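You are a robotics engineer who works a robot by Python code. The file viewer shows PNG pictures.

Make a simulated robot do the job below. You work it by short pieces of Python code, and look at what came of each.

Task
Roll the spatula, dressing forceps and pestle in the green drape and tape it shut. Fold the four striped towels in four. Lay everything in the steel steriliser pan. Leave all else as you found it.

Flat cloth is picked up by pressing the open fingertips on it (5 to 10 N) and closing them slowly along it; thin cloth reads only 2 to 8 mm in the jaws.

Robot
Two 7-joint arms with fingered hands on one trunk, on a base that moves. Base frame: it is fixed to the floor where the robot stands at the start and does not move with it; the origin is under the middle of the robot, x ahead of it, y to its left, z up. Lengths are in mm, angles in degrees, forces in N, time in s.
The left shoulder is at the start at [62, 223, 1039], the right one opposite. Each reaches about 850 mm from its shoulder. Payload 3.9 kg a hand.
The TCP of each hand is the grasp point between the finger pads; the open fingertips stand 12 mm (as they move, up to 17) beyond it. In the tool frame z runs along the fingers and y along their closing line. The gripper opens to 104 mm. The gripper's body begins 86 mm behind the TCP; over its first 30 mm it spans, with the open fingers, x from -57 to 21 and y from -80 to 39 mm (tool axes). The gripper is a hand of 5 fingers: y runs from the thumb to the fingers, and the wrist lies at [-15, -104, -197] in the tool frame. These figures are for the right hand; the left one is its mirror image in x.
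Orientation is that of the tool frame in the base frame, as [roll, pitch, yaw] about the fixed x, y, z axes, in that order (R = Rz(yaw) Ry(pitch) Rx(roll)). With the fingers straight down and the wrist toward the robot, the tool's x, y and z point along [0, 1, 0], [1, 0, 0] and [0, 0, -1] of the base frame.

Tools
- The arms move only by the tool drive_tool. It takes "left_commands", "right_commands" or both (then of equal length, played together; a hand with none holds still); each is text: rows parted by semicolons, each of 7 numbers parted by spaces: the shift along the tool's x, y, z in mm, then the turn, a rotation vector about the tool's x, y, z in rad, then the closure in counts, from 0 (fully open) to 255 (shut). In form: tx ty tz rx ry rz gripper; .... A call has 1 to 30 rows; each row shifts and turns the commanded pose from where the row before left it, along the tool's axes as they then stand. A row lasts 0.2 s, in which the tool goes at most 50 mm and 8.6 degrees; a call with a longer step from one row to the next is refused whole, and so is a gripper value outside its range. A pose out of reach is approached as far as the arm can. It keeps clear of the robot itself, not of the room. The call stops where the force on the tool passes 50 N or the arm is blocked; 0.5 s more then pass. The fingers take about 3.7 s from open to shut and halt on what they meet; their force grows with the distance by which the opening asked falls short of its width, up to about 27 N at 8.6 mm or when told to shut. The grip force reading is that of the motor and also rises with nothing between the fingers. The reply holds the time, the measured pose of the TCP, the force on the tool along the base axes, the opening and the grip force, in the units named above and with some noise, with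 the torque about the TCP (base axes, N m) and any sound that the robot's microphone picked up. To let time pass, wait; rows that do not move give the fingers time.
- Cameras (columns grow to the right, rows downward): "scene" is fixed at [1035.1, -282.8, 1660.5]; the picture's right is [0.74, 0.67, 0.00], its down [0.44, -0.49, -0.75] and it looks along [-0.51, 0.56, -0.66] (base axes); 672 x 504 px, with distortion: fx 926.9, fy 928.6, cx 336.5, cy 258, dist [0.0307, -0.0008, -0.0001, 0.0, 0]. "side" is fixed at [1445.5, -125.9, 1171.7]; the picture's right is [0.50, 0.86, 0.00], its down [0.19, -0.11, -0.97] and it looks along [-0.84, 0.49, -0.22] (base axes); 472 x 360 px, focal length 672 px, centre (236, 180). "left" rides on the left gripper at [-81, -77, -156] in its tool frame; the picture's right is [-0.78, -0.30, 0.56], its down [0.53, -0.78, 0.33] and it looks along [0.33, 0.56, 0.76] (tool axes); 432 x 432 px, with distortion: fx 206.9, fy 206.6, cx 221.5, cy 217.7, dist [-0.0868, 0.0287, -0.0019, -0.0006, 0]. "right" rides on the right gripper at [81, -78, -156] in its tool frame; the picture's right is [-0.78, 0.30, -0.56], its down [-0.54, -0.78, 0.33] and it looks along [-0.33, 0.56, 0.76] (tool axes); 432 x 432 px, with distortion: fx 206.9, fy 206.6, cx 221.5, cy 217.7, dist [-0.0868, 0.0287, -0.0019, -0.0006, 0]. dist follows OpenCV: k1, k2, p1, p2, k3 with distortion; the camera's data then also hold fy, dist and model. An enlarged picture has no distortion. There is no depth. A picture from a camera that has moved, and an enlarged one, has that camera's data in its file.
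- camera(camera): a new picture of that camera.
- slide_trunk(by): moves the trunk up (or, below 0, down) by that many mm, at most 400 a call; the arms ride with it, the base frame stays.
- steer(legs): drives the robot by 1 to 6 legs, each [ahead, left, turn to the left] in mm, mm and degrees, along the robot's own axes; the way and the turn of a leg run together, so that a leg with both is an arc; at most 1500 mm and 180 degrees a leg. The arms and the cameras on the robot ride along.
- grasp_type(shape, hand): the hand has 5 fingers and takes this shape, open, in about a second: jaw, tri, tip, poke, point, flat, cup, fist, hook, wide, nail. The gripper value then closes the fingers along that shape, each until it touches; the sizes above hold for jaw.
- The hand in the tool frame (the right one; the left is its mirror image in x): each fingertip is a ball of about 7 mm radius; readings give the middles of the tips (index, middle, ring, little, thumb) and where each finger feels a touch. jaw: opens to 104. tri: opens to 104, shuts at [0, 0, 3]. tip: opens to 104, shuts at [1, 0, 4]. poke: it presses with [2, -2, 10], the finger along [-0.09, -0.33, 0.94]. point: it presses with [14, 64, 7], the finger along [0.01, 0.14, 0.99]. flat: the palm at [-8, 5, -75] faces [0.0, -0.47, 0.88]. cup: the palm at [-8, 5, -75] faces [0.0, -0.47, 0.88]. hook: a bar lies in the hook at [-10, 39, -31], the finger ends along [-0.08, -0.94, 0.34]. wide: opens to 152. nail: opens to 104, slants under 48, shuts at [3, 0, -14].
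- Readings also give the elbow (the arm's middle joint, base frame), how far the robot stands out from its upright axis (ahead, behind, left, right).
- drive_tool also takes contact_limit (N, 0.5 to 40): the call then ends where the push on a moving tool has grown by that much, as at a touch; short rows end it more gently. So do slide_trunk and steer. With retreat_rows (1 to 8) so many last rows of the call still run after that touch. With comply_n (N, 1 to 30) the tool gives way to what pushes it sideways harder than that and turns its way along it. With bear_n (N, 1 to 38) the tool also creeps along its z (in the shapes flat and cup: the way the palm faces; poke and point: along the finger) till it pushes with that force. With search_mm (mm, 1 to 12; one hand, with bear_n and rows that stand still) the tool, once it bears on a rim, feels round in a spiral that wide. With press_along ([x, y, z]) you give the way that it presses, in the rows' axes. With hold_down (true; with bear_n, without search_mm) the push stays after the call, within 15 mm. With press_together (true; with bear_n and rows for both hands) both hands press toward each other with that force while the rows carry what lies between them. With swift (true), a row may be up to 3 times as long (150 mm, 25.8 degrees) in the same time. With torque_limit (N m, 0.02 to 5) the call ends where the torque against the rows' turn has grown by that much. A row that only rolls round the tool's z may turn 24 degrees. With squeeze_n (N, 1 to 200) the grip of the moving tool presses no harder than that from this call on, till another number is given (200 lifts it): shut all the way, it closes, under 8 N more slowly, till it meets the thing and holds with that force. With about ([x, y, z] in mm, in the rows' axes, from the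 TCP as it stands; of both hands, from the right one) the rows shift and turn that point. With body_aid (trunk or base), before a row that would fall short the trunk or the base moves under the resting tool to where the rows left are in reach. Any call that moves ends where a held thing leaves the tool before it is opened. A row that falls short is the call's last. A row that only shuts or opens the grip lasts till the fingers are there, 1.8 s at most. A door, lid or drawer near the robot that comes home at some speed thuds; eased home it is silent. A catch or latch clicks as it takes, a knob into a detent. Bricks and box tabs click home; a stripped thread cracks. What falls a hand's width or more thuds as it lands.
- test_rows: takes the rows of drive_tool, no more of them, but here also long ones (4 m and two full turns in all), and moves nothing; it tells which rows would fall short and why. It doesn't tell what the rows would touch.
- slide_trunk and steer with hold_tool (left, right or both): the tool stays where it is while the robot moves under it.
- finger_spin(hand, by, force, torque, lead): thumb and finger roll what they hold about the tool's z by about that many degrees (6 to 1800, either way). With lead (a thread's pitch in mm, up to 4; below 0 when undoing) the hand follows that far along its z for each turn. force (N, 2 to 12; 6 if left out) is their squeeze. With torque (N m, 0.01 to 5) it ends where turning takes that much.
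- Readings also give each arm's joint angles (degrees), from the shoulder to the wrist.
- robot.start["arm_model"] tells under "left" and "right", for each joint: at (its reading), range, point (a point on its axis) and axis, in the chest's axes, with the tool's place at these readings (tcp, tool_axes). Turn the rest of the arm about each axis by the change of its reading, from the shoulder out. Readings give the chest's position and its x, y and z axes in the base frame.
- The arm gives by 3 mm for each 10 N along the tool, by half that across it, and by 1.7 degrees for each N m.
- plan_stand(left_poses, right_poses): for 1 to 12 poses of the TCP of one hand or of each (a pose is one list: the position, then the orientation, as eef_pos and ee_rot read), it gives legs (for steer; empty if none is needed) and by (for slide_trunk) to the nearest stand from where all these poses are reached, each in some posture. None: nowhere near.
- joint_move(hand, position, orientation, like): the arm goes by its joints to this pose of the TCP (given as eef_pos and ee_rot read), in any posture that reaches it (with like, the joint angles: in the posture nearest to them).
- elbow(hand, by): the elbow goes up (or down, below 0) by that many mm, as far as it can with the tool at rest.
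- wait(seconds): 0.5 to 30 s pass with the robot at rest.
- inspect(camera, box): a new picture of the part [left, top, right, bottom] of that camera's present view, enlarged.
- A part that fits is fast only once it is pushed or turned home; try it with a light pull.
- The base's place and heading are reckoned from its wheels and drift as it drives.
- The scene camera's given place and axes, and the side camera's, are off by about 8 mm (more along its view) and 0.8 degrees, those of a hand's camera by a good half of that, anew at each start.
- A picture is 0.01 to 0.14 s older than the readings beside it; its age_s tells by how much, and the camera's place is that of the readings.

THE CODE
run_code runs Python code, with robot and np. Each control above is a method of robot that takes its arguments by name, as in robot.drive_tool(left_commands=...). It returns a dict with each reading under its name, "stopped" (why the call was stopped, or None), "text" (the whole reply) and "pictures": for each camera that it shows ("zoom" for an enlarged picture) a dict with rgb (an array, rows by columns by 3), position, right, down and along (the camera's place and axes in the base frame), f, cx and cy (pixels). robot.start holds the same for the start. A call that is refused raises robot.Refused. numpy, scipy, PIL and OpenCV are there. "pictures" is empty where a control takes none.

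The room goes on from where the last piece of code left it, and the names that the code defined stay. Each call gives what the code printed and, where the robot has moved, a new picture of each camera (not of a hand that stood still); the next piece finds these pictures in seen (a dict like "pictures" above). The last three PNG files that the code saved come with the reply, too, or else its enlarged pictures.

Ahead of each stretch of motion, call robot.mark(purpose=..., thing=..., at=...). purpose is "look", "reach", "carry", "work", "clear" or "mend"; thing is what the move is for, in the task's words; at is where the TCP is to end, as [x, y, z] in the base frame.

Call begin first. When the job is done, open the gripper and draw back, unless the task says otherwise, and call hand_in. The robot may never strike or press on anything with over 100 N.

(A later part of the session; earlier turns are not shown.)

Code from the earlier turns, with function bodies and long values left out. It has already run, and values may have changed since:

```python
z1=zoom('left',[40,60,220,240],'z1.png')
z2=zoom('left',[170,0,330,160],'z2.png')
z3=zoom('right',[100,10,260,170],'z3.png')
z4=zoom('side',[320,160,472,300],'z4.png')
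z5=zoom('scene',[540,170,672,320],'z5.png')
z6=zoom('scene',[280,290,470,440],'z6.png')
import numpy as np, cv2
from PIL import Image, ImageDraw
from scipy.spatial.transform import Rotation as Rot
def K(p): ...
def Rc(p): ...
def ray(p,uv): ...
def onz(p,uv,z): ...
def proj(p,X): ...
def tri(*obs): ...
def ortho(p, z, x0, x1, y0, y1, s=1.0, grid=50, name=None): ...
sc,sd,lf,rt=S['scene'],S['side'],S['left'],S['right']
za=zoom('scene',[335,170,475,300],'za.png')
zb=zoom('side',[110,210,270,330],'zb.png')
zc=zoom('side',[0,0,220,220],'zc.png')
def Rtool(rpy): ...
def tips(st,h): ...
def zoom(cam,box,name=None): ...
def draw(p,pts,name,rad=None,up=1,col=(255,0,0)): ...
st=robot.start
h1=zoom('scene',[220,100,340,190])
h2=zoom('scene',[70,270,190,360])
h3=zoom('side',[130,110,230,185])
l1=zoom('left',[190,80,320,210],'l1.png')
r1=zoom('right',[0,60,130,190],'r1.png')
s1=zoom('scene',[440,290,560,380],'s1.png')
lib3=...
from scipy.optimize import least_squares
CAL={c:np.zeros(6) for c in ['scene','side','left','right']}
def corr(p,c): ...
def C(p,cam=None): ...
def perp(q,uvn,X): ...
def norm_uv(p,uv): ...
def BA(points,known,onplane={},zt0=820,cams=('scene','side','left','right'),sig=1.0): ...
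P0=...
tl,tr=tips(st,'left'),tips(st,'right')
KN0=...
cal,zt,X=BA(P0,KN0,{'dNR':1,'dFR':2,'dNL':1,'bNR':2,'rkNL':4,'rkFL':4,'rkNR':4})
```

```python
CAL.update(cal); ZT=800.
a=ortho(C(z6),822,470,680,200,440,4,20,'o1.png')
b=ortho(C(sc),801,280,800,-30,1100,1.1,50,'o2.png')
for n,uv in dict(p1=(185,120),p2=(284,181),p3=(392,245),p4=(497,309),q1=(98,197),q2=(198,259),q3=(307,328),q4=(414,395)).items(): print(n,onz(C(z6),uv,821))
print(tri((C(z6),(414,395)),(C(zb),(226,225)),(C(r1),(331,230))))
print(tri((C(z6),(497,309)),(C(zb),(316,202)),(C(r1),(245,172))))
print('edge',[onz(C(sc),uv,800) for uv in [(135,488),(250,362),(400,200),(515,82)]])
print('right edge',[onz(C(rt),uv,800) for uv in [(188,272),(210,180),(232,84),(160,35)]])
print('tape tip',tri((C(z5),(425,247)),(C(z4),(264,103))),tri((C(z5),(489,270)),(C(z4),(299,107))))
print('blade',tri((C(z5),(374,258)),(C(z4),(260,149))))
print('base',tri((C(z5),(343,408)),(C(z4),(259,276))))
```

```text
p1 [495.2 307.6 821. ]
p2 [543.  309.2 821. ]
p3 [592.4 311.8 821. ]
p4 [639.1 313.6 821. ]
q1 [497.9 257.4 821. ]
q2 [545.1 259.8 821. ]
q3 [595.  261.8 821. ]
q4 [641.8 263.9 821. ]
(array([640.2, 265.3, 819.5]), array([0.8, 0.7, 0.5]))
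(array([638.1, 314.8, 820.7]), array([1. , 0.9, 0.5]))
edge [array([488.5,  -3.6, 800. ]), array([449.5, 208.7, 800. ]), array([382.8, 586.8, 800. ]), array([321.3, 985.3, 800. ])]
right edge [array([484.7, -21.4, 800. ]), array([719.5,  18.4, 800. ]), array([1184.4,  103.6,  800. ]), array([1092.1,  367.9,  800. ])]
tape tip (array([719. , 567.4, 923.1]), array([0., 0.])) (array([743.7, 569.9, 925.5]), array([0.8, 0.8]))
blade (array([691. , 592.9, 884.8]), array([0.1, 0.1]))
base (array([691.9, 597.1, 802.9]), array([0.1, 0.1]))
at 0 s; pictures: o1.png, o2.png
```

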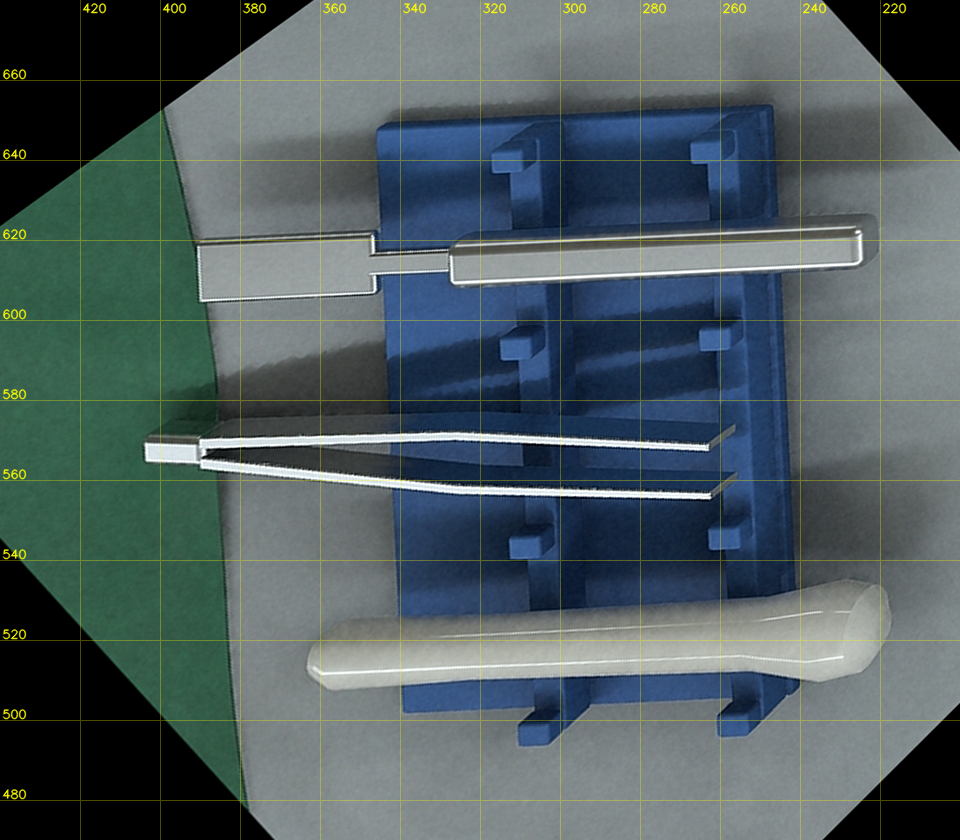

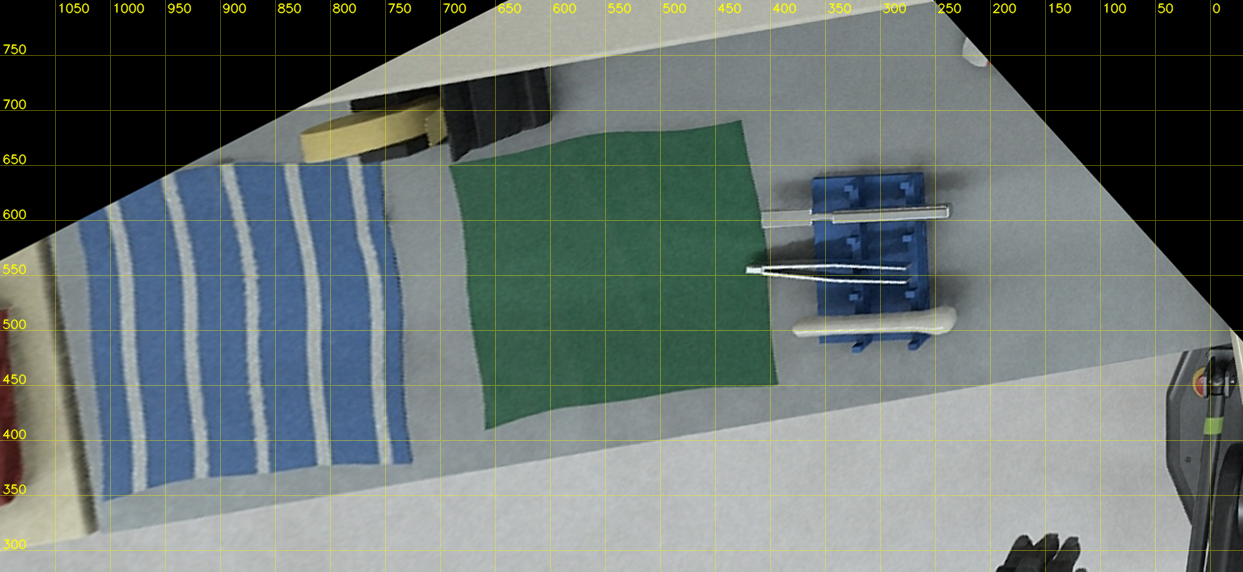

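```python
lib4=r'''
TH=np.radians(9.6); RT=Rot.from_euler('z',TH).as_matrix()
def T2B(p): return RT@np.array(p,float)
def B2T(p): return np.array(p,float)@RT
AM=robot.start['arm_model']
def fk(h,q,full=False):
    m=AM[h]; R=np.eye(3); t=np.zeros(3); pts=[]; axs=[]
    for i in range(7):
        a=np.array(m['axis'][i]); a/=np.linalg.norm(a); p=np.array(m['point'][i])
        pts.append(R@p+t); axs.append(R@a)
        Ri=Rot.from_rotvec(a*np.radians(q[i]-m['at'][i])).as_matrix()
        t=R@(p-Ri@p)+t; R=R@Ri
    P=R@np.array(m['tcp'])+t; Rt=R@np.array(m['tool_axes']).T
    return (P,Rt,np.array(pts),np.array(axs)) if full else (P,Rt)
def ik(h,P,R,chest,q0,w=0.02):
    cp,cR=chest; Pc=cR.T@(np.array(P)-cp); Rc_=cR.T@R
    rg=np.array(AM[h]['range']); mid=rg.mean(1); half=(rg[:,1]-rg[:,0])/2
    def f(q):
        p,r=fk(h,q); return np.r_[p-Pc,Rot.from_matrix(r@Rc_.T).as_rotvec()*200,w*100*((q-mid)/half)**3]
    s=least_squares(f,np.clip(q0,rg[:,0]+.1,rg[:,1]-.1),bounds=(rg[:,0],rg[:,1]),max_nfev=60)
    _,_,pts,_=fk(h,s.x,True)
    return s.x,np.linalg.norm(s.fun[:6]),cp+cR@pts[3]
def chest_of(st): return np.array(st['chest position']),np.array(st['chest axes']).T
R_DOWN=np.array([[0,1,0],[1,0,0],[0,0,-1.]]).T
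def ori(yaw=0,tilt=0,side=0):
    # table frame; yaw about vertical; tilt>0: fingers point ahead (along tool y); side>0: fingers point to tool +x (left)
    return RT@Rot.from_euler('z',yaw,degrees=True).as_matrix()@R_DOWN@Rot.from_euler('x',-tilt,degrees=True).as_matrix()@Rot.from_euler('y',side,degrees=True).as_matrix()
def rpy(R): return Rot.from_matrix(R).as_euler('xyz',degrees=True)
'''
open('lib4.py','w').write(lib4); exec(lib4)
print('castor',B2T(onz(C(sc),(140,190),30)),B2T(onz(C(sc),(108,146),30)),'cabinet',B2T(onz(C(sc),(152,133),0)),B2T(onz(C(sc),(335,0),0)))
print('base outline',[onz(C(sc),uv,200) for uv in [(65,400),(95,410),(135,440),(150,470)]])
print(ori(0,30)[:,2],ori(0,0,30)[:,2])
cp,cR=chest_of(st)
for ub in [60,130,200]:
  for dz in [0,100,200]:
    ch=(T2B([ub+24,430,1046+dz]),RT@cR)
    print('ub',ub,'dz',dz)
    for P,R in [((560,200,825),ori(-7)),((520,370,812),ori()),((620,370,830),ori(0,-40)),((750,370,812),ori()),((816,420,924),ori())]:
        q,e,el=ik('right',T2B(P),R,ch,np.array([40,40,-50,100,-80,90,-40.]))
        print('   ',P,q.round(),round(e,1),B2T(el).round())
```

```text
castor [-624.5 1016.3   30. ] [-851.5 1128.7   30. ] cabinet [-817.6 1285.7    0. ] [-818.8 2362.1    0. ]
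base outline [array([-164.7,  234.2,  200. ]), array([-99.1, 259. , 200. ]), array([ 18.2, 266. , 200. ]), array([ 94. , 241.1, 200. ])]
[ 0.5  0.1 -0.9] [-0.1  0.5 -0.9]
ub 60 dz 0
    (560, 200, 825) [ 101.   59.  -94.  124. -128.   77. -103.] 0.0 [ 307.  -66. 1039.]
    (520, 370, 812) [ 111.   29. -107.  124. -127.   80.  -78.] 0.0 [ 414.   62. 1087.]
    (620, 370, 830) [ 106.   13. -100.   60.  -79.   88. -134.] 0.0 [ 445.  150. 1069.]
    (750, 370, 812) [ 103.   16. -101.   68. -116.   61. -118.] 0.0 [ 443.  134. 1052.]
    (816, 420, 924) [ 109.   -9.  -93.   20. -102.   64. -147.] 0.2 [ 440.  276. 1085.]
ub 60 dz 100
    (560, 200, 825) [  83.   57.  -93.  120. -144.   70.  -99.] 0.0 [ 307.  -60. 1082.]
    (520, 370, 812) [  96.   28. -111.  119. -143.   78.  -75.] 0.0 [ 419.   68. 1107.]
    (620, 370, 830) [  95.   12.  -98.   57.  -88.   81. -135.] 0.0 [ 445.  156. 1104.]
    (750, 370, 812) [  94.   13. -104.   62. -124.   53. -114.] 0.0 [ 443.  147. 1096.]
    (816, 420, 924) [ 100.   -6.  -96.   27. -107.   57. -140.] 0.1 [ 446.  259. 1136.]
ub 60 dz 200
    (560, 200, 825) [  69.   53.  -92.  109. -157.   63.  -96.] 0.0 [ 304.  -44. 1126.]
    (520, 370, 812) [  82.   26. -114.  108. -157.   73.  -74.] 0.0 [ 407.   80. 1135.]
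    (620, 370, 830) [  83.    7.  -96.   46.  -95.   75. -140.] 0.0 [ 435.  184. 1141.]
    (750, 370, 812) [  83.    8. -106.   48. -129.   43. -113.] 0.0 [ 433.  181. 1137.]
    (816, 420, 924) [  90.  -14.  -96.   10. -108.   46. -146.] 1.7 [ 430.  302. 1178.]
ub 130 dz 0
    (560, 200, 825) [  99.   66.  -92.  138. -130.   82.  -97.] 0.0 [ 346.  -85. 1034.]
    (520, 370, 812) [ 116.   26. -111.  137. -126.   85.  -64.] 0.0 [ 487.   79. 1113.]
    (620, 370, 830) [ 109.   21. -101.   83.  -79.   85. -120.] 0.0 [ 502.  103. 1082.]
    (750, 370, 812) [ 105.   23. -102.   89. -122.   67. -104.] 0.0 [ 501.   94. 1061.]
    (816, 420, 924) [ 114.    8.  -98.   61. -106.   69. -122.] 0.0 [ 512.  178. 1111.]
ub 130 dz 100
    (560, 200, 825) [  76.   63.  -90.  133. -150.   77.  -94.] 0.0 [ 342.  -79. 1072.]
    (520, 370, 812) [  99.   25. -118.  131. -145.   86.  -62.] 0.0 [ 497.   85. 1120.]
    (620, 370, 830) [  96.   21. -100.   81.  -89.   79. -120.] 0.0 [ 505.  107. 1114.]
    (750, 370, 812) [  94.   21. -105.   84. -132.   61. -100.] 0.0 [ 503.  104. 1101.]
    (816, 420, 924) [ 104.    9. -101.   64. -115.   63. -116.] 0.0 [ 519.  174. 1158.]
ub 130 dz 200
    (560, 200, 825) [  84.   55. -118.  122. -164.   65.  -76.] 1.2 [ 383.  -54. 1174.]
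    (520, 370, 812) [  83.   24. -121.  119. -161.   82.  -63.] 0.0 [ 481.   88. 1136.]
    (620, 370, 830) [  84.   18. -100.   72.  -98.   73. -123.] 0.0 [ 497.  124. 1147.]
    (750, 370, 812) [  84.   17. -107.   73. -141.   53.  -97.] 0.0 [ 496.  127. 1142.]
    (816, 420, 924) [  95.    7. -104.   59. -123.   56. -112.] 0.0 [ 518.  186. 1201.]
ub 200 dz 0
    (560, 200, 825) [  82.   67.  -72.  144. -124.   92. -100.] 29.2 [ 401.  -90. 1000.]
    (520, 370, 812) [ 122.   15. -114.  144. -119.   87.  -48.] 12.3 [ 564.  137. 1151.]
    (620, 370, 830) [ 111.   27. -101.  101.  -79.   83. -108.] 0.0 [ 560.   75. 1089.]
    (750, 370, 812) [ 107.   28. -104.  106. -125.   73.  -93.] 0.0 [ 560.   71. 1069.]
    (816, 420, 924) [ 117.   15.  -99.   83. -108.   74. -108.] 0.0 [ 571.  137. 1129.]
ub 200 dz 100
    (560, 200, 825) [  60.   68.  -79.  144. -156.   83.  -94.] 7.6 [ 373.  -90. 1049.]
    (520, 370, 812) [ 104.   14. -127.  141. -145.   92.  -42.] 0.1 [ 585.  143. 1145.]
    (620, 370, 830) [  97.   26. -102.   99.  -92.   78. -107.] 0.0 [ 564.   78. 1117.]
    (750, 370, 812) [  95.   26. -106.  101. -138.   69.  -89.] 0.0 [ 563.   79. 1103.]
    (816, 420, 924) [ 107.   15. -103.   85. -119.   69. -102.] 0.0 [ 582.  136. 1173.]
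ub 200 dz 200
    (560, 200, 825) [ 103.   44. -146.  132. -164.   70.  -54.] 17.9 [ 506.  -15. 1232.]
    (520, 370, 812) [  85.   16. -131.  128. -162.   91.  -48.] 0.0 [ 565.  126. 1140.]
    (620, 370, 830) [  84.   24. -102.   91. -103.   73. -110.] 0.0 [ 556.   91. 1146.]
    (750, 370, 812) [  83.   23. -109.   91. -149.   62.  -86.] 0.0 [ 556.   97. 1139.]
    (816, 420, 924) [  96.   14. -106.   81. -130.   63.  -97.] 0.0 [ 584.  145. 1211.]
at 0 s; pictures: none, as the robot has not moved
```

```python
lib5=r'''
from scipy.interpolate import PchipInterpolator, CubicSpline
from scipy.spatial.transform import Slerp, RotationSpline
# table frame T (u ahead, v left). DR = drift of the reckoned frame: T = Rz(d2)*(B2T(p)-piv)+piv+(d0,d1,d3)
class G: pass
g=G(); g.st=dict(robot.start); g.DR=np.zeros(4); g.piv=np.array([600.,443,0]); g.grip={'left':0,'right':0}
def RD(): return Rot.from_euler('z',g.DR[2],degrees=True).as_matrix()
def toT(p): return RD()@(B2T(p)-g.piv)+g.piv+np.array([g.DR[0],g.DR[1],g.DR[3]])
def toB(p): return T2B(RD().T@(np.array(p,float)-g.piv-np.array([g.DR[0],g.DR[1],g.DR[3]]))+g.piv)
def RtoT(R): return RD()@RT.T@R
def RtoB(R): return RT@RD().T@R
def O(yaw=0,tilt=0,side=0): return RT.T@ori(yaw,tilt,side)
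def W(p,cam=None):
    if p.get('T'): return p
    cam=cam or p['cam']; q=dict(C(p,cam)); q['cam']=cam; q['T']=True; q['raw']=p
    if cam in('scene','side'):
        q['position']=B2T(q['position'])
        for k in('right','down','along'): q[k]=B2T(q[k])
    else:
        q['position']=toT(q['position'])
        for k in('right','down','along'): q[k]=RtoT(q[k])
    return q
def Z(cam,box,name=None): return W(zoom(cam,box,name))
def cam(c,name=None,up=1):
    p=robot.camera(camera=c)['pictures'][c]; p['cam']=c
    if name: Image.fromarray(cv2.resize(p['rgb'],None,fx=up,fy=up,interpolation=cv2.INTER_CUBIC)).save(name)
    return W(p)
SZ={'scene':(672,504),'side':(472,360),'left':(432,432),'right':(432,432)}
def look(c,X,half,name=None):
    p=cam(c); uv=proj(p,X); d=(np.array(X)-p['position'])@p['along']; w,h=SZ[c]
    hw=min(max(half*p['f']/d,w/12),w/2); hh=hw*h/w
    cx=np.clip(uv[0],hw,w-hw); cy=np.clip(uv[1],hh,h-hh)
    return Z(c,[cx-hw,cy-hh,cx+hw,cy+hh],name)
def pose(h): return toT(g.st[h+'_eef_pos']),RtoT(Rtool(g.st[h+'_ee_rot']))
def tipsT(h):
    P,R=pose(h); return P+np.array(g.st[h+'_fingertips'])@R.T
def angs(R):
    M=R@R_DOWN.T  # = Rz(yaw) * (rot in tool axes)
    x=R[:,0]; e=Rot.from_matrix(R_DOWN.T@R).as_euler('ZXY',degrees=True); return np.array([-e[0],-e[1],e[2]])
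def upd(r,hands=('left','right'),quiet=False):
    for k,v in r.items():
        if k!='pictures': g.st[k]=v
    g.last=r
    if quiet: return r
    print('t',r.get('t'),'stopped:',r.get('stopped'))
    for h in hands:
        P,R=pose(h); print(' ',h,P,'ang',angs(R),'F',RtoT(np.array(g.st[h+'_wrist_force'])),'open',g.st[h+'_opening'],'ff',g.st[h+'_finger_force'],'q',np.round(g.st[h+'_joint angles']).astype(int).tolist())
    std=('stopped','text','t','pictures','trunk travel left (down, up)','robot x, y, heading','stands out','chest position','chest axes')
    for k,v in r.items():
        if k not in std and not any(k.endswith(s) for s in('eef_pos','ee_rot','wrist_force','_moment','_opening','finger_force','_shape','_fingertips','joint angles','_elbow')): print('  ',k,v)
    return r
def path(h,wps,n=None,v=30,w=6.,start=None,ease=True):
    # wps: list of (pos, R or None, grip or None); returns list of (P,R,grip)
    P0,R0=start[:2] if start else pose(h); g0=start[2] if start else g.grip[h]
    Ps=[P0];Rs=[R0];Gs=[g0]
    for wp in wps:
        wp=list(wp)+[None]*3
        Ps.append(np.array(wp[0],float) if wp[0] is not None else Ps[-1]);Rs.append(wp[1] if wp[1] is not None else Rs[-1]);Gs.append(wp[2] if wp[2] is not None else Gs[-1])
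    d=[max(np.linalg.norm(Ps[i+1]-Ps[i])/v,np.degrees(Rot.from_matrix(Rs[i].T@Rs[i+1]).magnitude())/w,abs(Gs[i+1]-Gs[i])/16,.05) for i in range(len(wps))]
    s=np.r_[0,np.cumsum(d)]
    if n is None: n=max(int(np.ceil(s[-1]*(1.25 if ease else 1))),1)
    t=np.arange(1,n+1)/n
    if ease and n>2:
        vv=np.minimum(1,np.minimum(np.arange(n)+1,n-np.arange(n))/min(3,n/2)); t=np.cumsum(vv)/vv.sum()
    t=np.clip(t*s[-1],0,s[-1])
    PP=PchipInterpolator(s,np.array(Ps))(t); RR=Slerp(s,Rot.from_matrix(Rs))(t).as_matrix(); GG=np.interp(t,s,Gs)
    return list(zip(PP,RR,GG))
def rows(h,seq,start=None):
    P,R=start[:2] if start else pose(h); out=[]
    for P1,R1,gr in seq:
        t=R.T@(P1-P); r=Rot.from_matrix(R.T@R1).as_rotvec()
        out.append('%.2f %.2f %.2f %.5f %.5f %.5f %d'%(*t,*r,round(gr))); P,R=P1,R1
    return '; '.join(out)
def run(left=None,right=None,test=False,quiet=False,**kw):
    seqs={h:s for h,s in(('left',left),('right',right)) if s is not None}
    n=max(len(s) for s in seqs.values())
    for h in seqs: seqs[h]=list(seqs[h])+[seqs[h][-1]]*(n-len(seqs[h]))
    if test:
        k=max(1,int(np.ceil(n/30)))
        r=robot.test_rows(**{h+'_commands':rows(h,s[::-1][::k][::-1]) for h,s in seqs.items()}); print(n,'rows:',r['text']); return r
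    st0={h:pose(h) for h in seqs}
    for i in range(0,n,30):
        r=robot.drive_tool(**{h+'_commands':rows(h,s[i:i+30],st0[h]) for h,s in seqs.items()},**kw)
        for h,s in seqs.items(): g.grip[h]=s[i:i+30][-1][2]; st0[h]=s[i:i+30][-1]
        upd(r,tuple(seqs),quiet or (i+30<n and not r['stopped']))
        if r['stopped']: break
    return r
def both(L,Rr,n=None,**k):
    if n is None: n=max(len(path('left',L,**k)),len(path('right',Rr,**k)))
    return dict(left=path('left',L,n=n,**k),right=path('right',Rr,n=n,**k))
def mark(purpose,thing,at): robot.mark(purpose=purpose,thing=thing,at=[round(float(x),1) for x in toB(at)])
def baseT():
    x,y,hd=g.st['robot x, y, heading']; return toT([x,y,0])[:2],hd-9.6+g.DR[2]
def leg_to(u,v,hd=0):
    b,h0=baseT(); th=np.radians(hd-h0); d=Rot.from_euler('z',-h0,degrees=True).apply([u-b[0],v-b[1],0])[:2]
    M=np.eye(2) if abs(th)<1e-4 else np.array([[np.sin(th),-(1-np.cos(th))],[1-np.cos(th),np.sin(th)]])/th
    a=np.linalg.solve(M,d); return [round(float(a[0]),1),round(float(a[1]),1),round(float(np.degrees(th)),2)]
'''
open('lib5.py','w').write(lib5); exec(lib5)
print(angs(O(10,20,-15)),pose('right'),leg_to(70,443))
mark('reach','spatula',[504,487,1028])
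r=upd(robot.steer(legs=[leg_to(70,443)])); print(r['text']); print(baseT())
```

```text
[ 10.  20. -15.] (array([ 435.6,  -28.8, 1028.4]), array([[ 0.2,  1. , -0. ],
       [ 1. , -0.2,  0. ],
       [ 0. , -0. , -1. ]])) [35.2, 449.2, 9.5]
t 3.1 stopped: None
  left [387.1 829.6 950.9] ang [-0.3 -0.1 -0.2] F [ 0.6 -0.   0.1] open 103.7 ff 0.0 q [6, 64, 54, 139, 84, -110, 29]
  right [ 504.6  478.3 1028.4] ang [-0.3 -0.1 -0. ] F [-0.1 -0.3 -0.1] open 103.7 ff 0.1 q [128, 12, -82, 106, -98, 98, -87]
t: 3.1
left_eef_pos: [243.3, 882.5, 950.9]
left_ee_rot: [-179.9, 0.2, 99.3]
left_wrist_force: [0.6, 0.1, 0.1]
left_moment: [0.0, 0.07, -0.01]
left_opening: 103.7
left_finger_force: 0.0
left_shape: jaw
left_fingertips: [[-5.8, 57.4, 2.4], [10.5, 58.8, 3.9], [28.3, 60.4, 0.2], [42.9, 57.1, -18.8], [-0.6, -59.0, 2.0]]
left_joint angles: [5.9, 64.4, 54.0, 138.8, 84.2, -110.2, 28.7]
left_elbow: [-26.0, 972.9, 911.0]
right_eef_pos: [417.8, 555.8, 1028.4]
right_ee_rot: [-179.9, 0.0, 99.3]
right_wrist_force: [0.0, -0.3, -0.1]
right_moment: [0.03, 0.0, 0.0]
right_opening: 103.7
right_finger_force: 0.1
right_shape: jaw
right_fingertips: [[5.8, 57.7, 3.3], [-10.6, 59.5, 4.5], [-28.5, 59.2, 0.0], [-42.5, 58.0, -18.5], [0.3, -59.0, 1.6]]
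right_joint angles: [127.7, 12.4, -81.8, 106.3, -97.5, 98.4, -87.4]
right_elbow: [385.0, 230.0, 1190.0]
trunk travel left (down, up): [-165.0, 227.0]
robot x, y, heading: [-4.2, 445.8, 9.7]
stands out: [510.0, 430.0, 600.0, 330.0]
chest position: [19.5, 449.1, 1045.6]
chest axes: [[0.9703, 0.1582, -0.1832], [-0.1611, 0.9869, -0.0008], [0.1807, 0.0303, 0.9831]]
(array([ 70.2, 440.3]), np.float64(0.09999999999999964))
at 3 s; pictures: scene, right, left, side
```

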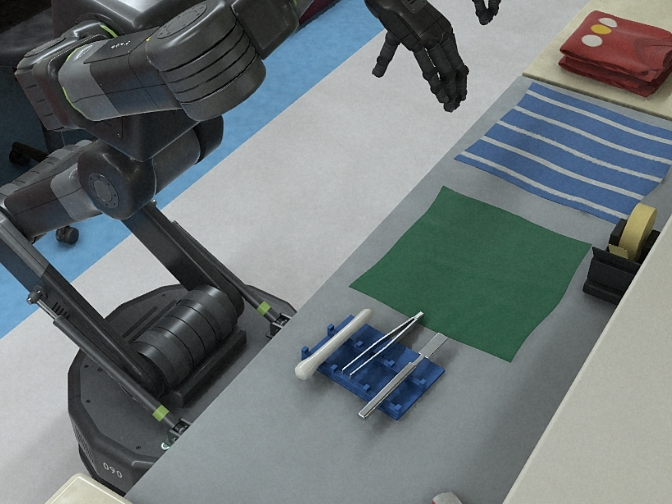

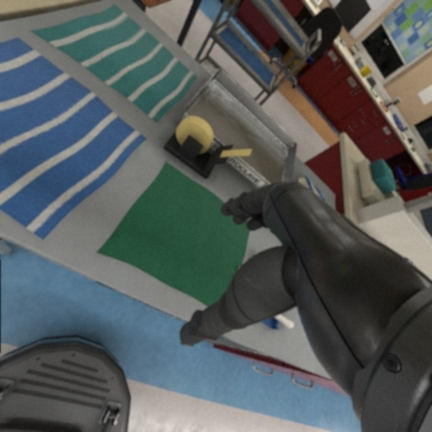

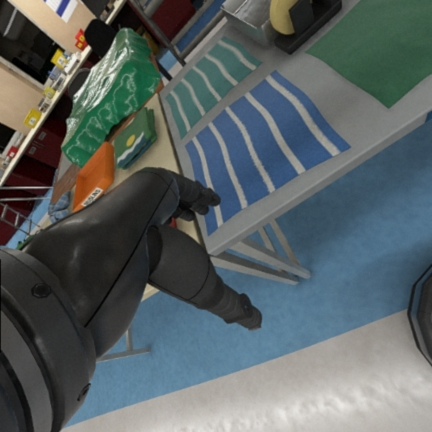

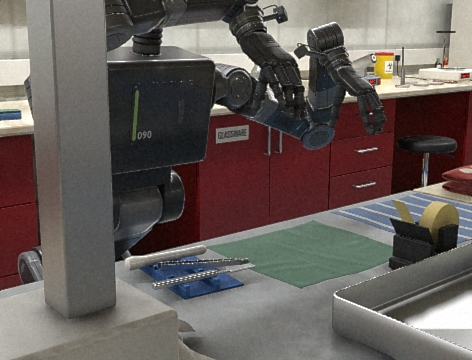

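```python
ra=Z('right',[90,90,260,260],'ra.png')
la=Z('left',[250,0,420,170],'la.png')
sa=Z('scene',[360,35,480,125]); draw(sa,tipsT('right'),'sa.png',7); print(proj(sa,tipsT('right')))
```

```text
[[535.  353.1]
 [508.4 392.6]
 [472.1 411.5]
 [444.5 368. ]
 [ 88.2 212.1]]
at 3 s; pictures: ra.png, la.png, sa.png
```

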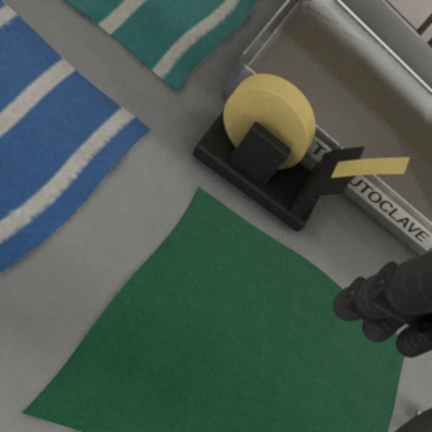

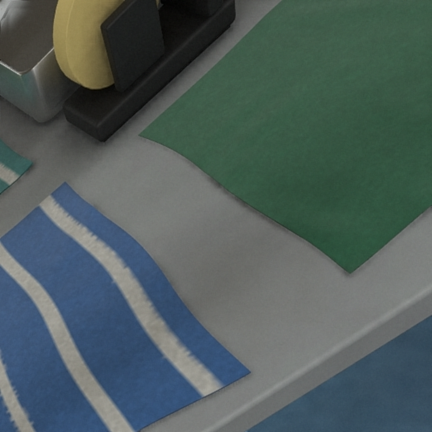

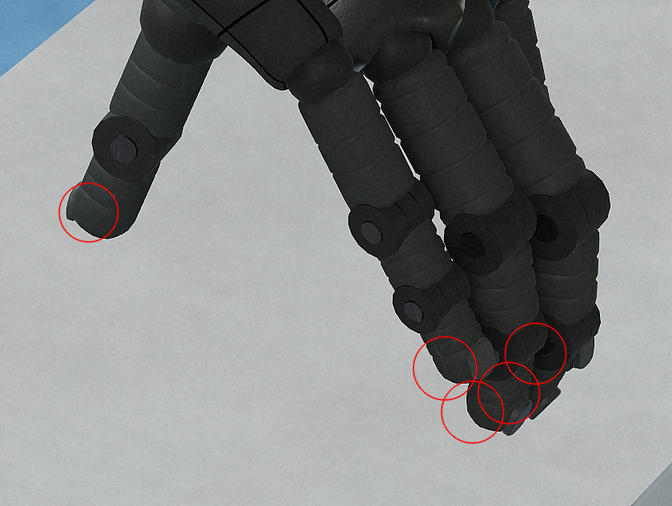

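```python
R1=cam('right');L1=cam('left')
ortho(R1,801,450,1250,200,1100,1.1,50,'o1.png');ortho(L1,801,450,1250,200,1100,1.1,50,'o2.png')
rb=Z('right',[155,105,260,210],'rb.png')
```

```text
at 3 s; pictures: o1.png, o2.png, rb.png
```

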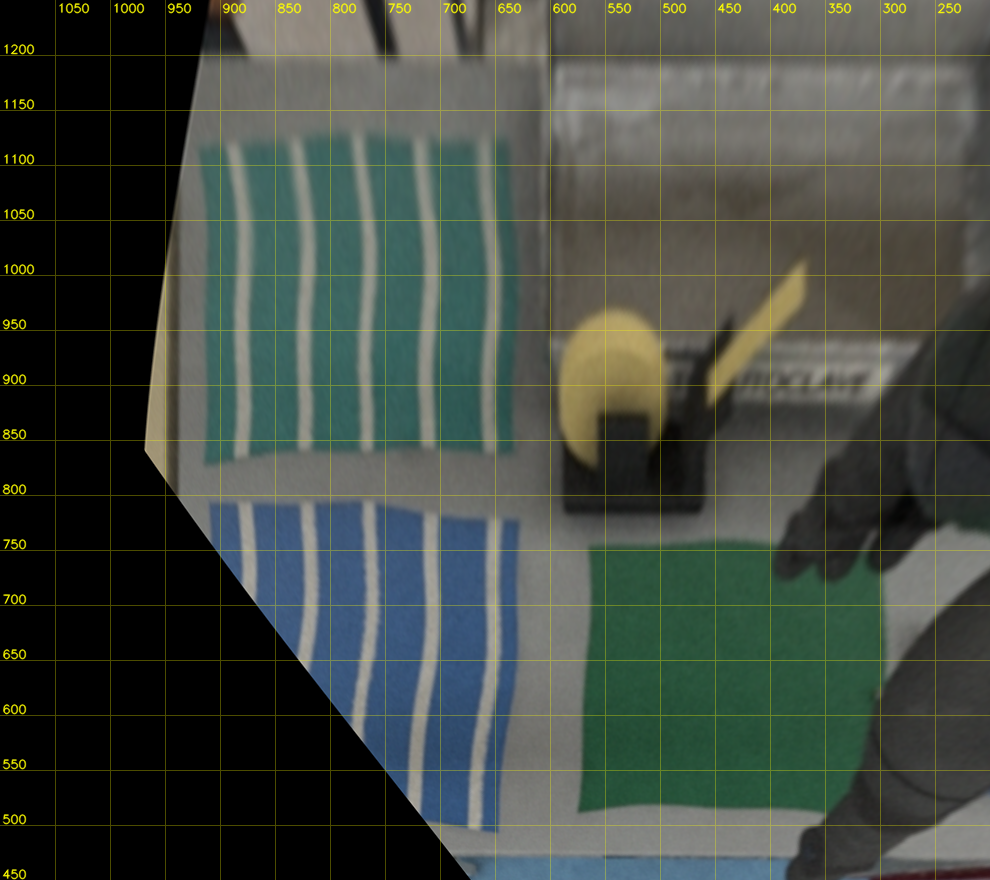

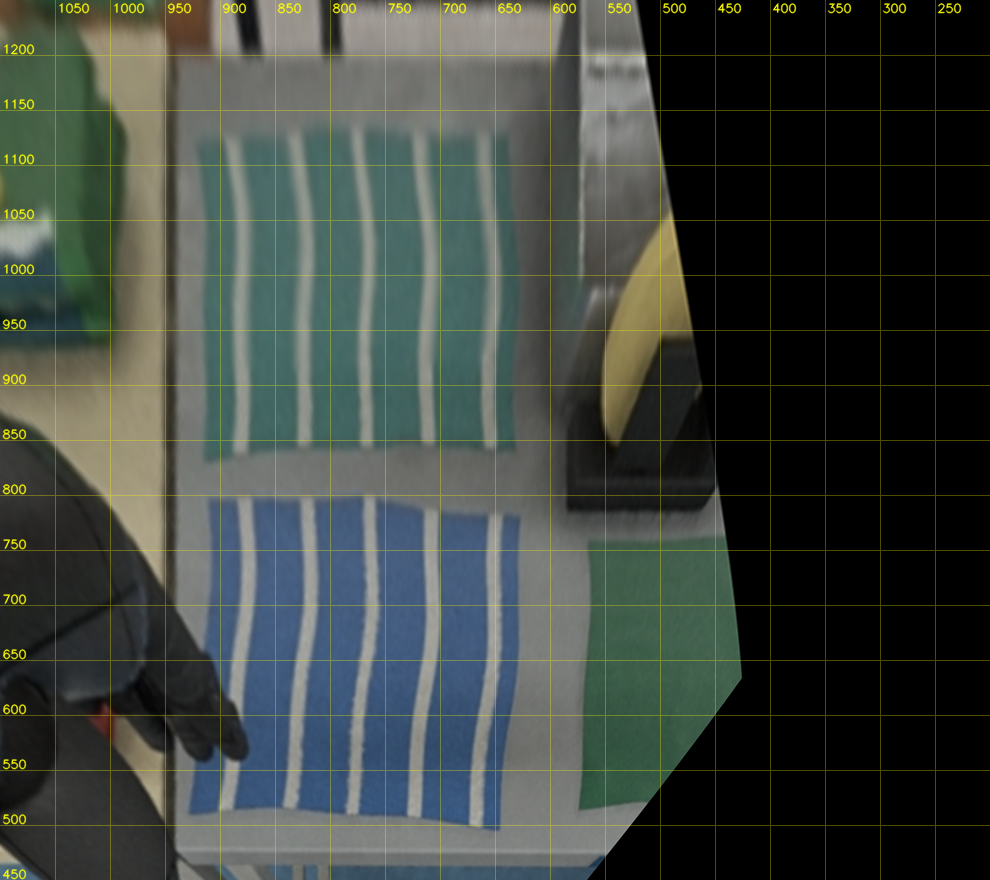

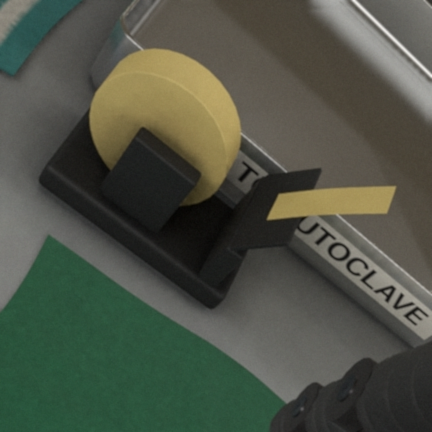

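```python
lib6=r'''
DRS={0:np.zeros(4)}; g.stand=0
def raw(p):
    q=p.get('raw',p); q.setdefault('stand',g.stand); return q
def Wc(p,cal,dr):
    q=corr(p,cal[p['cam']])
    if p['cam'] in('scene','side'): dr=np.zeros(4)
    Rd=Rot.from_euler('z',dr[2],degrees=True).as_matrix()
    q['position']=Rd@(B2T(q['position'])-g.piv)+g.piv+np.array([dr[0],dr[1],dr[3]])
    for k in('right','down','along'): q[k]=Rd@B2T(q[k])
    return q
def BA2(points,known,onplane,free_stands,cams=('scene','side','left','right'),zt0=800,zs=30,verbose=True):
    names=list(points)
    PO=[[(raw(p),norm_uv(raw(p),uv)) for p,uv in points[n]] for n in names]
    for s in free_stands: DRS.setdefault(s,g.DR.copy())
    X0=np.array([tri(*[(Wc(raw(p),CAL,DRS[raw(p)['stand']]),uv) for p,uv in points[n]])[0] for n in names]).reshape(-1,3)
    KO=[(raw(p),norm_uv(raw(p),uv),np.array(Xb),s) for p,uv,Xb,s in known]
    pri={'scene':[8,8,14,.8,.8,.8],'side':[8,8,14,.8,.8,.8],'left':[3,3,5,.4,.4,.4],'right':[3,3,5,.4,.4,.4]}
    nc=6*len(cams); ns=3*len(free_stands)
    def un(x):
        cal=dict(CAL); dr=dict(DRS)
        for i,c in enumerate(cams): cal[c]=x[6*i:6*i+6]
        for i,s in enumerate(free_stands): dr[s]=np.r_[x[nc+3*i:nc+3*i+3],0]
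        return cal,dr,x[nc+ns],x[nc+ns+1:].reshape(-1,3)
    def kx(Xb,d): return Rot.from_euler('z',d[2],degrees=True).apply(B2T(Xb)-g.piv)+g.piv+np.array([d[0],d[1],d[3]])
    def f(x,det=False):
        cal,dr,zt,X=un(x); r=[cal[c]/pri[c] for c in cams]+[dr[s][:3]/[30,30,2] for s in free_stands]; cache={}; D={}
        def cc(p):
            if id(p) not in cache: cache[id(p)]=Wc(p,cal,dr[p['stand']])
            return cache[id(p)]
        for i,n in enumerate(names):
            e=[perp(cc(p),uv,X[i]) for p,uv in PO[i]]; r+=e; D[n]=np.linalg.norm(e,axis=1)
            if n in onplane: r.append([(X[i,2]-zt-onplane[n])/1.5])
        e=[perp(cc(p),uv,kx(Xb,dr[s])) for p,uv,Xb,s in KO]; r+=[a/1.5 for a in e]
        if e: D['known']=np.linalg.norm(e,axis=1)
        r.append([(zt-zt0)/zs]); return D if det else np.concatenate(r)
    s=least_squares(f,np.concatenate([CAL[c] for c in cams]+[DRS[s][:3] for s in free_stands]+[[zt0],X0.ravel()]),loss='soft_l1',max_nfev=40)
    cal,dr,zt,X=un(s.x); D=f(s.x,True)
    if verbose:
        for i,n in enumerate(names): print(n,X[i],D[n])
        print('known',D.get('known'),'zt',zt)
        for c in cams: print(c,np.round(cal[c],2).tolist())
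    for k in free_stands: print('drift',k,np.round(dr[k],2).tolist())
    return cal,dr,zt,dict(zip(names,X))
'''
open('lib6.py','w').write(lib6); exec(lib6)
for n in P0:
    for p,uv in P0[n]: raw(p)
for p,_,_ in KN0: raw(p)
raw(z5);raw(z4)
g.stand=1
PA={k:list(v) for k,v in P0.items()}
PA['dNL']+=[(ra,(25,412)),(la,(349,273))]
PA['bNR']+=[(la,(250,372))]
PA['dFL']=[(ra,(198,187)),(la,(141,136)),(rb,(49,236)),(z5,(374,251))]
PA['bFR']=[(ra,(149,129)),(la,(66,183))]
PA['tNR']=[(ra,(179,90)),(la,(31,163))]
PA['tapeN']=[(rb,(388,213)),(z5,(425,247)),(z4,(264,103))]
PA['tapeF']=[(rb,(396,186)),(z5,(489,270)),(z4,(299,107))]
PA['plN']=[(rb,(287,245)),(z5,(374,258)),(z4,(260,149))]
PA['plF']=[(rb,(321,169)),(z4,(361,175))]
tb=tips(g.st,'right')
KA=[(p,uv,X_,0) for p,uv,X_ in KN0]+[(sa,(104,208),tb[4],1),(sa,(497,400),tb[2],1),(sa,(461,358),tb[3],1)]
ONP={'dNR':1,'dFR':2,'dNL':1,'bNR':2,'rkNL':4,'rkFL':4,'rkNR':4,'dFL':1.5,'bFR':2,'tNR':2}
cal,dr,zt,XA=BA2(PA,KA,ONP,[1])
```

```text
dNR [510.6 311.8 800.6] [0. 0.]
dFR [753.4 304.3 801.5] [0.7 1.1 0.6 1.5]
dNL [515.3 578.9 801.5] [0.4 0.4 0.7 0.4]
bNR [496.5 650.1 801.1] [0.5 0.8 0.2]
rkNL [543.1 264.8 803.9] [0.4 0.3]
rkFL [690.  248.  803.3] [0.1 0.2 0.2]
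rkNR [531.3 166.7 803.2] [0.3 1.1 1.  0.3]
spN [661.2 285.3 819. ] [0.4 0.3 0.3 0.3]
spF [674.8 284.  819.1] [0.2 0.3 0.5 0.5]
spH [648.3 118.2 822.7] [0.4 0.8 0.1 0.6]
spS [659.5 218.4 823. ] [0.2 0.8 0.6 0.3]
pH [554.  137.7 823.3] [0.3 1.  0.3 0.5]
pT [569.5 262.2 823.1] [0.6 0.3 0.6]
fE [622.2 313.5 809.6] [0.4 0.6 0.4]
fN [596.6 158.2 831.2] [0.2 0.5 0.3 0.1]
fF [608.1 156.7 831. ] [0.3 0.5 0.5 0.1]
dFL [757.2 572.2 800.7] [0.6 0.7 0.3 0.3]
bFR [777.8 634.8 801.8] [0.3 0.3]
tNR [844.5 639.4 801. ] [1.1 1.2]
tapeN [804.9 437.  924.3] [0.4 0.5 0.7]
tapeF [828.4 437.8 925.1] [0.2 0.5 0.7]
plN [780.6 468.5 884.7] [0.2 0.3 0.2]
plF [851.7 468.8 884.9] [0. 0.]
known [1.2 1.2 1.9 1.  0.9 2.1 0.4 1.2 2.  0.5 0.6 0.4 3.  0.6 0.9 0.9 1.2] zt 799.5093011856786
scene [2.25, 2.06, -22.0, -0.78, 0.23, 0.11]
side [-0.53, -1.36, 4.84, 0.15, 0.13, -0.12]
left [-2.04, 5.09, 1.52, -0.14, 0.06, 0.43]
right [1.32, -1.89, 5.24, 0.19, 0.52, 0.22]
drift 1 [2.76, 6.46, 0.5, 0.0]
at 3 s; pictures: none, as the robot has not moved
```

```python
CAL.update(cal); DRS.update(dr); g.DR=DRS[1].copy()
mark('reach','spatula',[655.5,184,824])
upd(robot.grasp_type(shape='tri',hand='right'),('right',)); print(g.st['right_fingertips'])
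seq=path('right',[((630,230,915),O(-6.6),150),((655.5,184,858),None,175)],v=36)
run(right=seq,test=True)
run(right=seq); print(g.st['right_fingertips']); print(tipsT('right'))
p=look('scene',(655,184,840),70); draw(p,tipsT('right'),'a.png',7)
p=look('side',(655,184,840),70); draw(p,tipsT('right'),'b.png',7)
```

```text
t 4.0 stopped: None
  right [ 507.1  486.2 1028.4] ang [ 0.2 -0.1 -0.1] F [ 0.2 -0.1  0. ] open 102.2 ff 0.1 q [128, 12, -82, 106, -98, 98, -87]
[[7.8, 57.9, 2.7], [-8.1, 59.3, 3.9], [-25.2, -6.7, -52.9], [-35.6, -8.8, -56.0], [0.3, -59.0, 1.6]]
15 rows: every row is in reach
right fingertips at the last pose, as now bent (base frame): [[669.0, 292.0, 856.0], [671.0, 275.0, 855.0], [606.0, 256.0, 911.0], [604.0, 245.0, 915.0], [553.0, 279.0, 857.0]]
t 8.2 stopped: None
  right [655.7 183.2 858.5] ang [-6.5  0.  -0.1] F [0.  0.1 0.1] open 31.8 ff 0.1 q [106, 55, -94, 105, -119, 70, -118]
   right joints allow a turn about the tool's z of [160.0, -30.0]
[[8.6, 23.4, 3.8], [-8.7, 23.3, 3.6], [-25.0, -6.0, -54.7], [-37.0, -7.8, -62.1], [0.4, -24.2, 3.6]]
[[679.9 189.1 854.7]
 [677.9 171.9 854.9]
 [646.9 159.1 913.2]
 [643.8 147.4 920.7]
 [631.7 186.3 854.9]]
at 8 s; pictures: scene, right, side, a.png, b.png
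```

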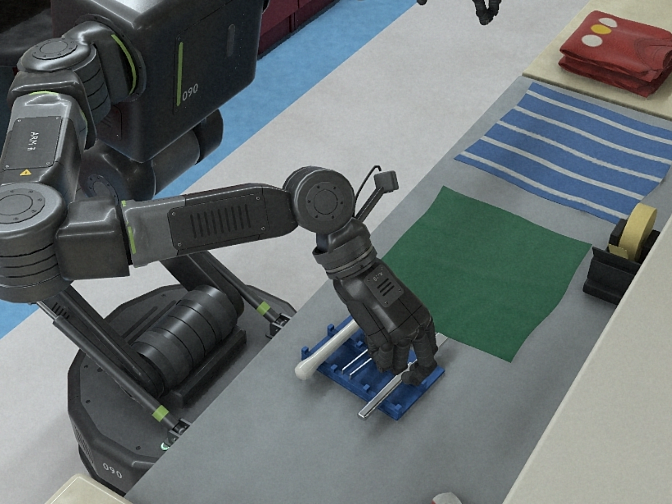

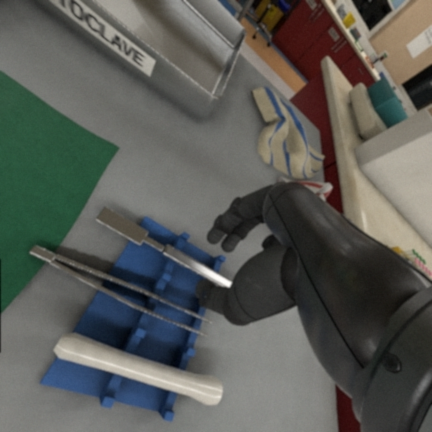

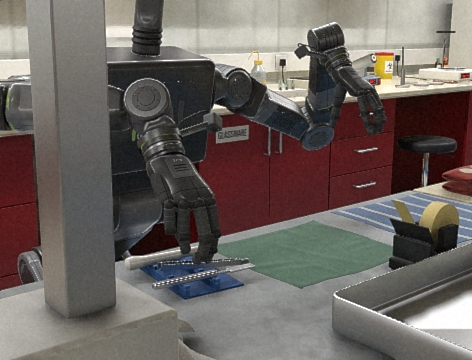

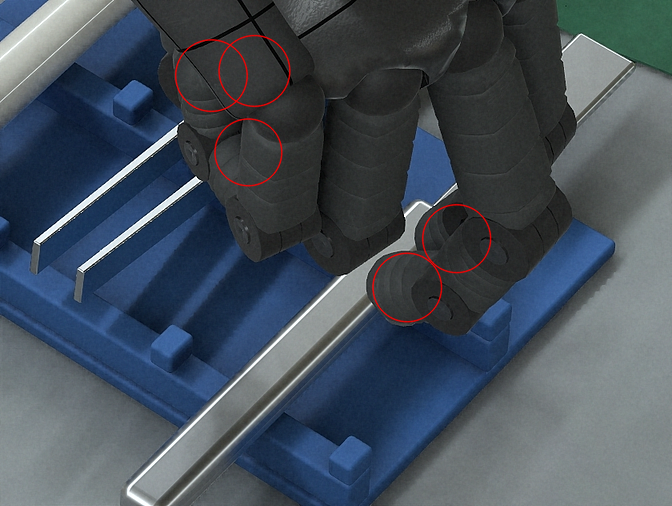

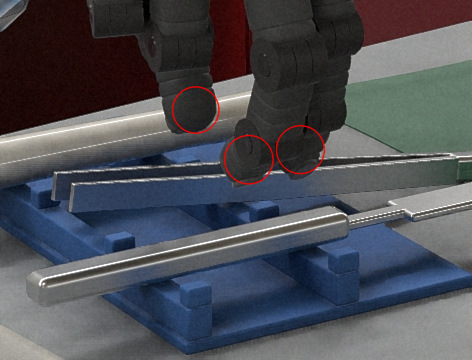

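```python
seq=path('right',[((655.5,182.5,823.5),O(-6.6),188)],n=5)
run(right=seq,quiet=True)
r=run(right=[(seq[-1][0],seq[-1][1],255)],squeeze_n=10); print(g.st['right_fingertips'])
mark('carry','spatula',[596,424,813])
run(right=path('right',[((653,186,850),None,255)],n=4))
p=look('side',(655,200,835),100,'b.png')
```

```text
t 10.2 stopped: None
  right [655.7 182.8 823. ] ang [-6.5  0.  -0.1] F [0.2 0.1 0.2] open 12.0 ff 0.0 q [102, 55, -95, 105, -123, 67, -116]
   right joints allow a turn about the tool's z of [310.0, -30.0]
[[8.3, 12.1, 3.9], [-9.3, 12.4, 3.6], [-25.0, -6.0, -54.7], [-37.0, -7.8, -62.1], [-0.1, -14.8, 3.1]]
t 11.5 stopped: None
  right [652.7 185.4 850.6] ang [-7.   0.3  0.1] F [ 0.1  0.2 -0.6] open 9.1 ff 10.2 q [105, 55, -93, 106, -121, 70, -116]
   right_touch [[8.8, 4.4, 3.8], [-8.0, 5.7, 2.8], None, None, [0.1, -7.2, 3.3]]
   right joints allow a turn about the tool's z of [310.0, -30.0]
at 12 s; pictures: scene, right, side, b.png
```

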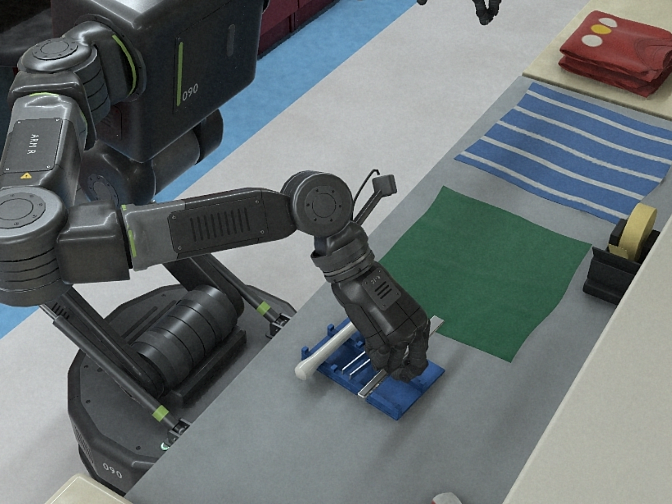

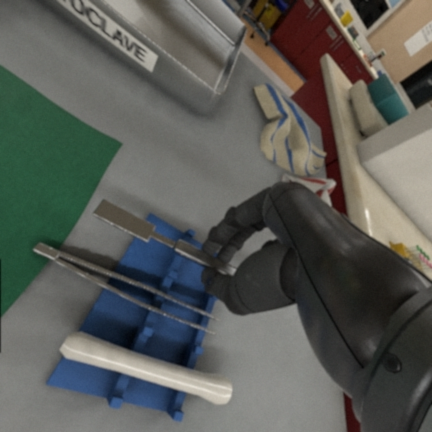

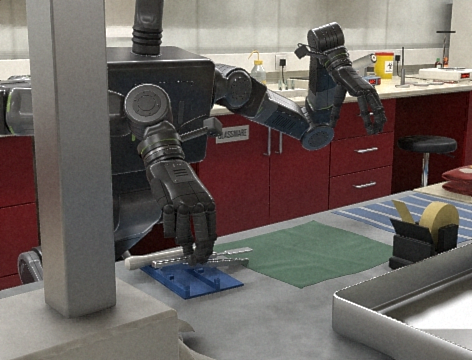

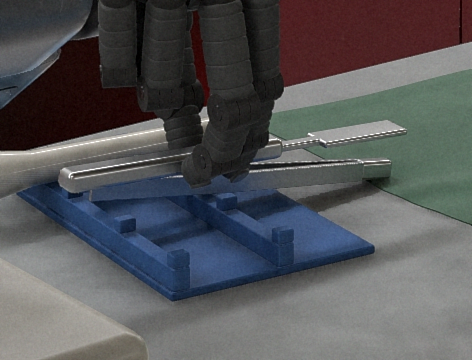

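```python
run(right=path('right',[((625,300,862),O(-3.5)),((598,412,845),O(-1)),((596,424,820),O(-1))],v=34),quiet=True)
run(right=path('right',[((596,424,810),O(-1))],n=4,ease=False),contact_limit=2.0)
print(tipsT('right'))
p=look('side',(596,430,810),110,'b.png')
```

```text
t 16.1 stopped: stopped in row 4 (right hand): the force on the tool changed by as much as was asked; the commanded pose now lies on the row's line, as far along as the tool got
  right [596.1 424.1 812.8] ang [-0.9 -0.2  0.2] F [-0.1  0.   0.5] open 8.3 ff 10.2 q [102, 23, -97, 108, -128, 82, -89]
   right_touch [[8.6, 4.0, 3.8], [-7.7, 4.5, 3.5], None, None, [-0.4, -6.7, 2.9]]
   right joints allow a turn about the tool's z of [300.0, -60.0]
   stopped in row 4 (right hand) the force on the tool changed by as much as was asked; the commanded pose now lies on the row's line, as far along as the tool got
[[604.5 432.7 809.8]
 [606.8 415.9 808.8]
 [591.9 398.9 879.2]
 [590.8 387.  884.1]
 [582.5 424.4 810.2]]
at 16 s; pictures: scene, right, side, b.png
```

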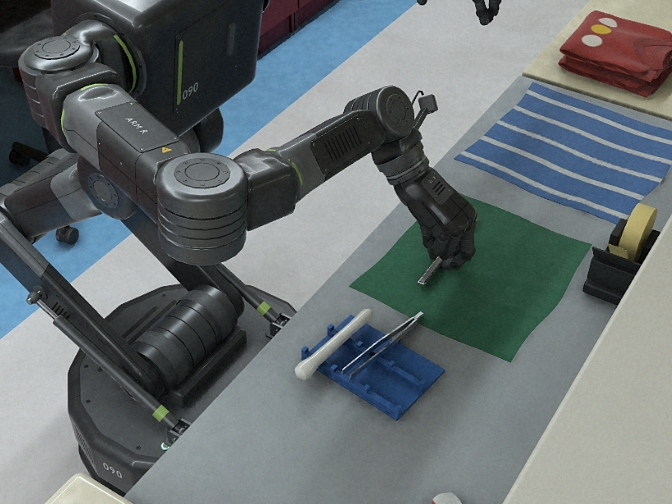

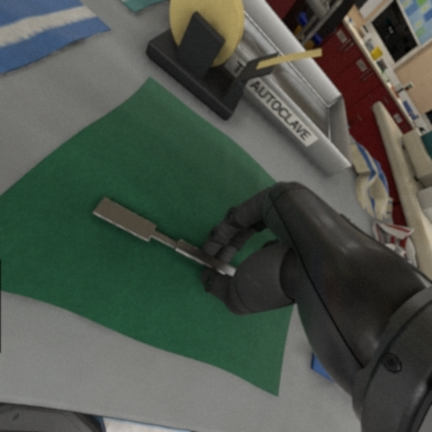

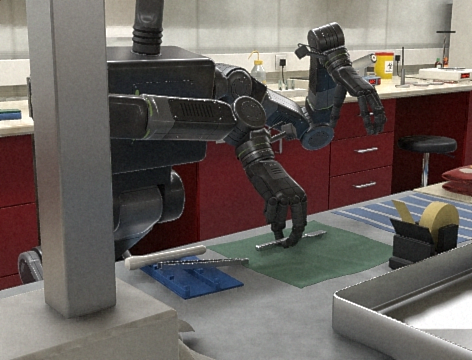

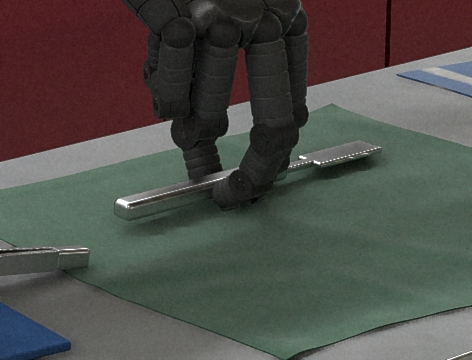

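```python
mark('clear','spatula',[596,424,830])
run(right=[(np.array([596,424,814.]),O(-1),205),(np.array([596,424,814.5]),O(-1),195),(np.array([596,424,816.]),O(-1),188)],quiet=True)
mark('reach','dressing forceps',[612.7,241,821])
Rf=O(-7.3,0,-7.8)
run(right=path('right',[((598,412,842),O(-1.5,0,-1),184),((608,300,858),O(-5,0,-5)),((612.9,245,845),Rf),((612.7,241,821),Rf)],v=32))
print(tipsT('right'))
p=look('side',(610,240,820),80,'b.png');p=look('right',(610,240,820),70,'a.png')
```

```text
t 20.2 stopped: None
  right [612.8 241.3 819.8] ang [-7.3 -0.1 -7.8] F [ 0.1 -0.   0. ] open 29.7 ff 0.1 q [104, 46, -99, 114, -128, 82, -103]
   right joints allow a turn about the tool's z of [300.0, -50.0]
[[635.  247.1 815.3]
 [632.  228.4 816. ]
 [603.5 224.8 878.3]
 [600.7 214.5 886.4]
 [590.5 244.1 817.6]]
at 20 s; pictures: scene, right, side, b.png, a.png
```

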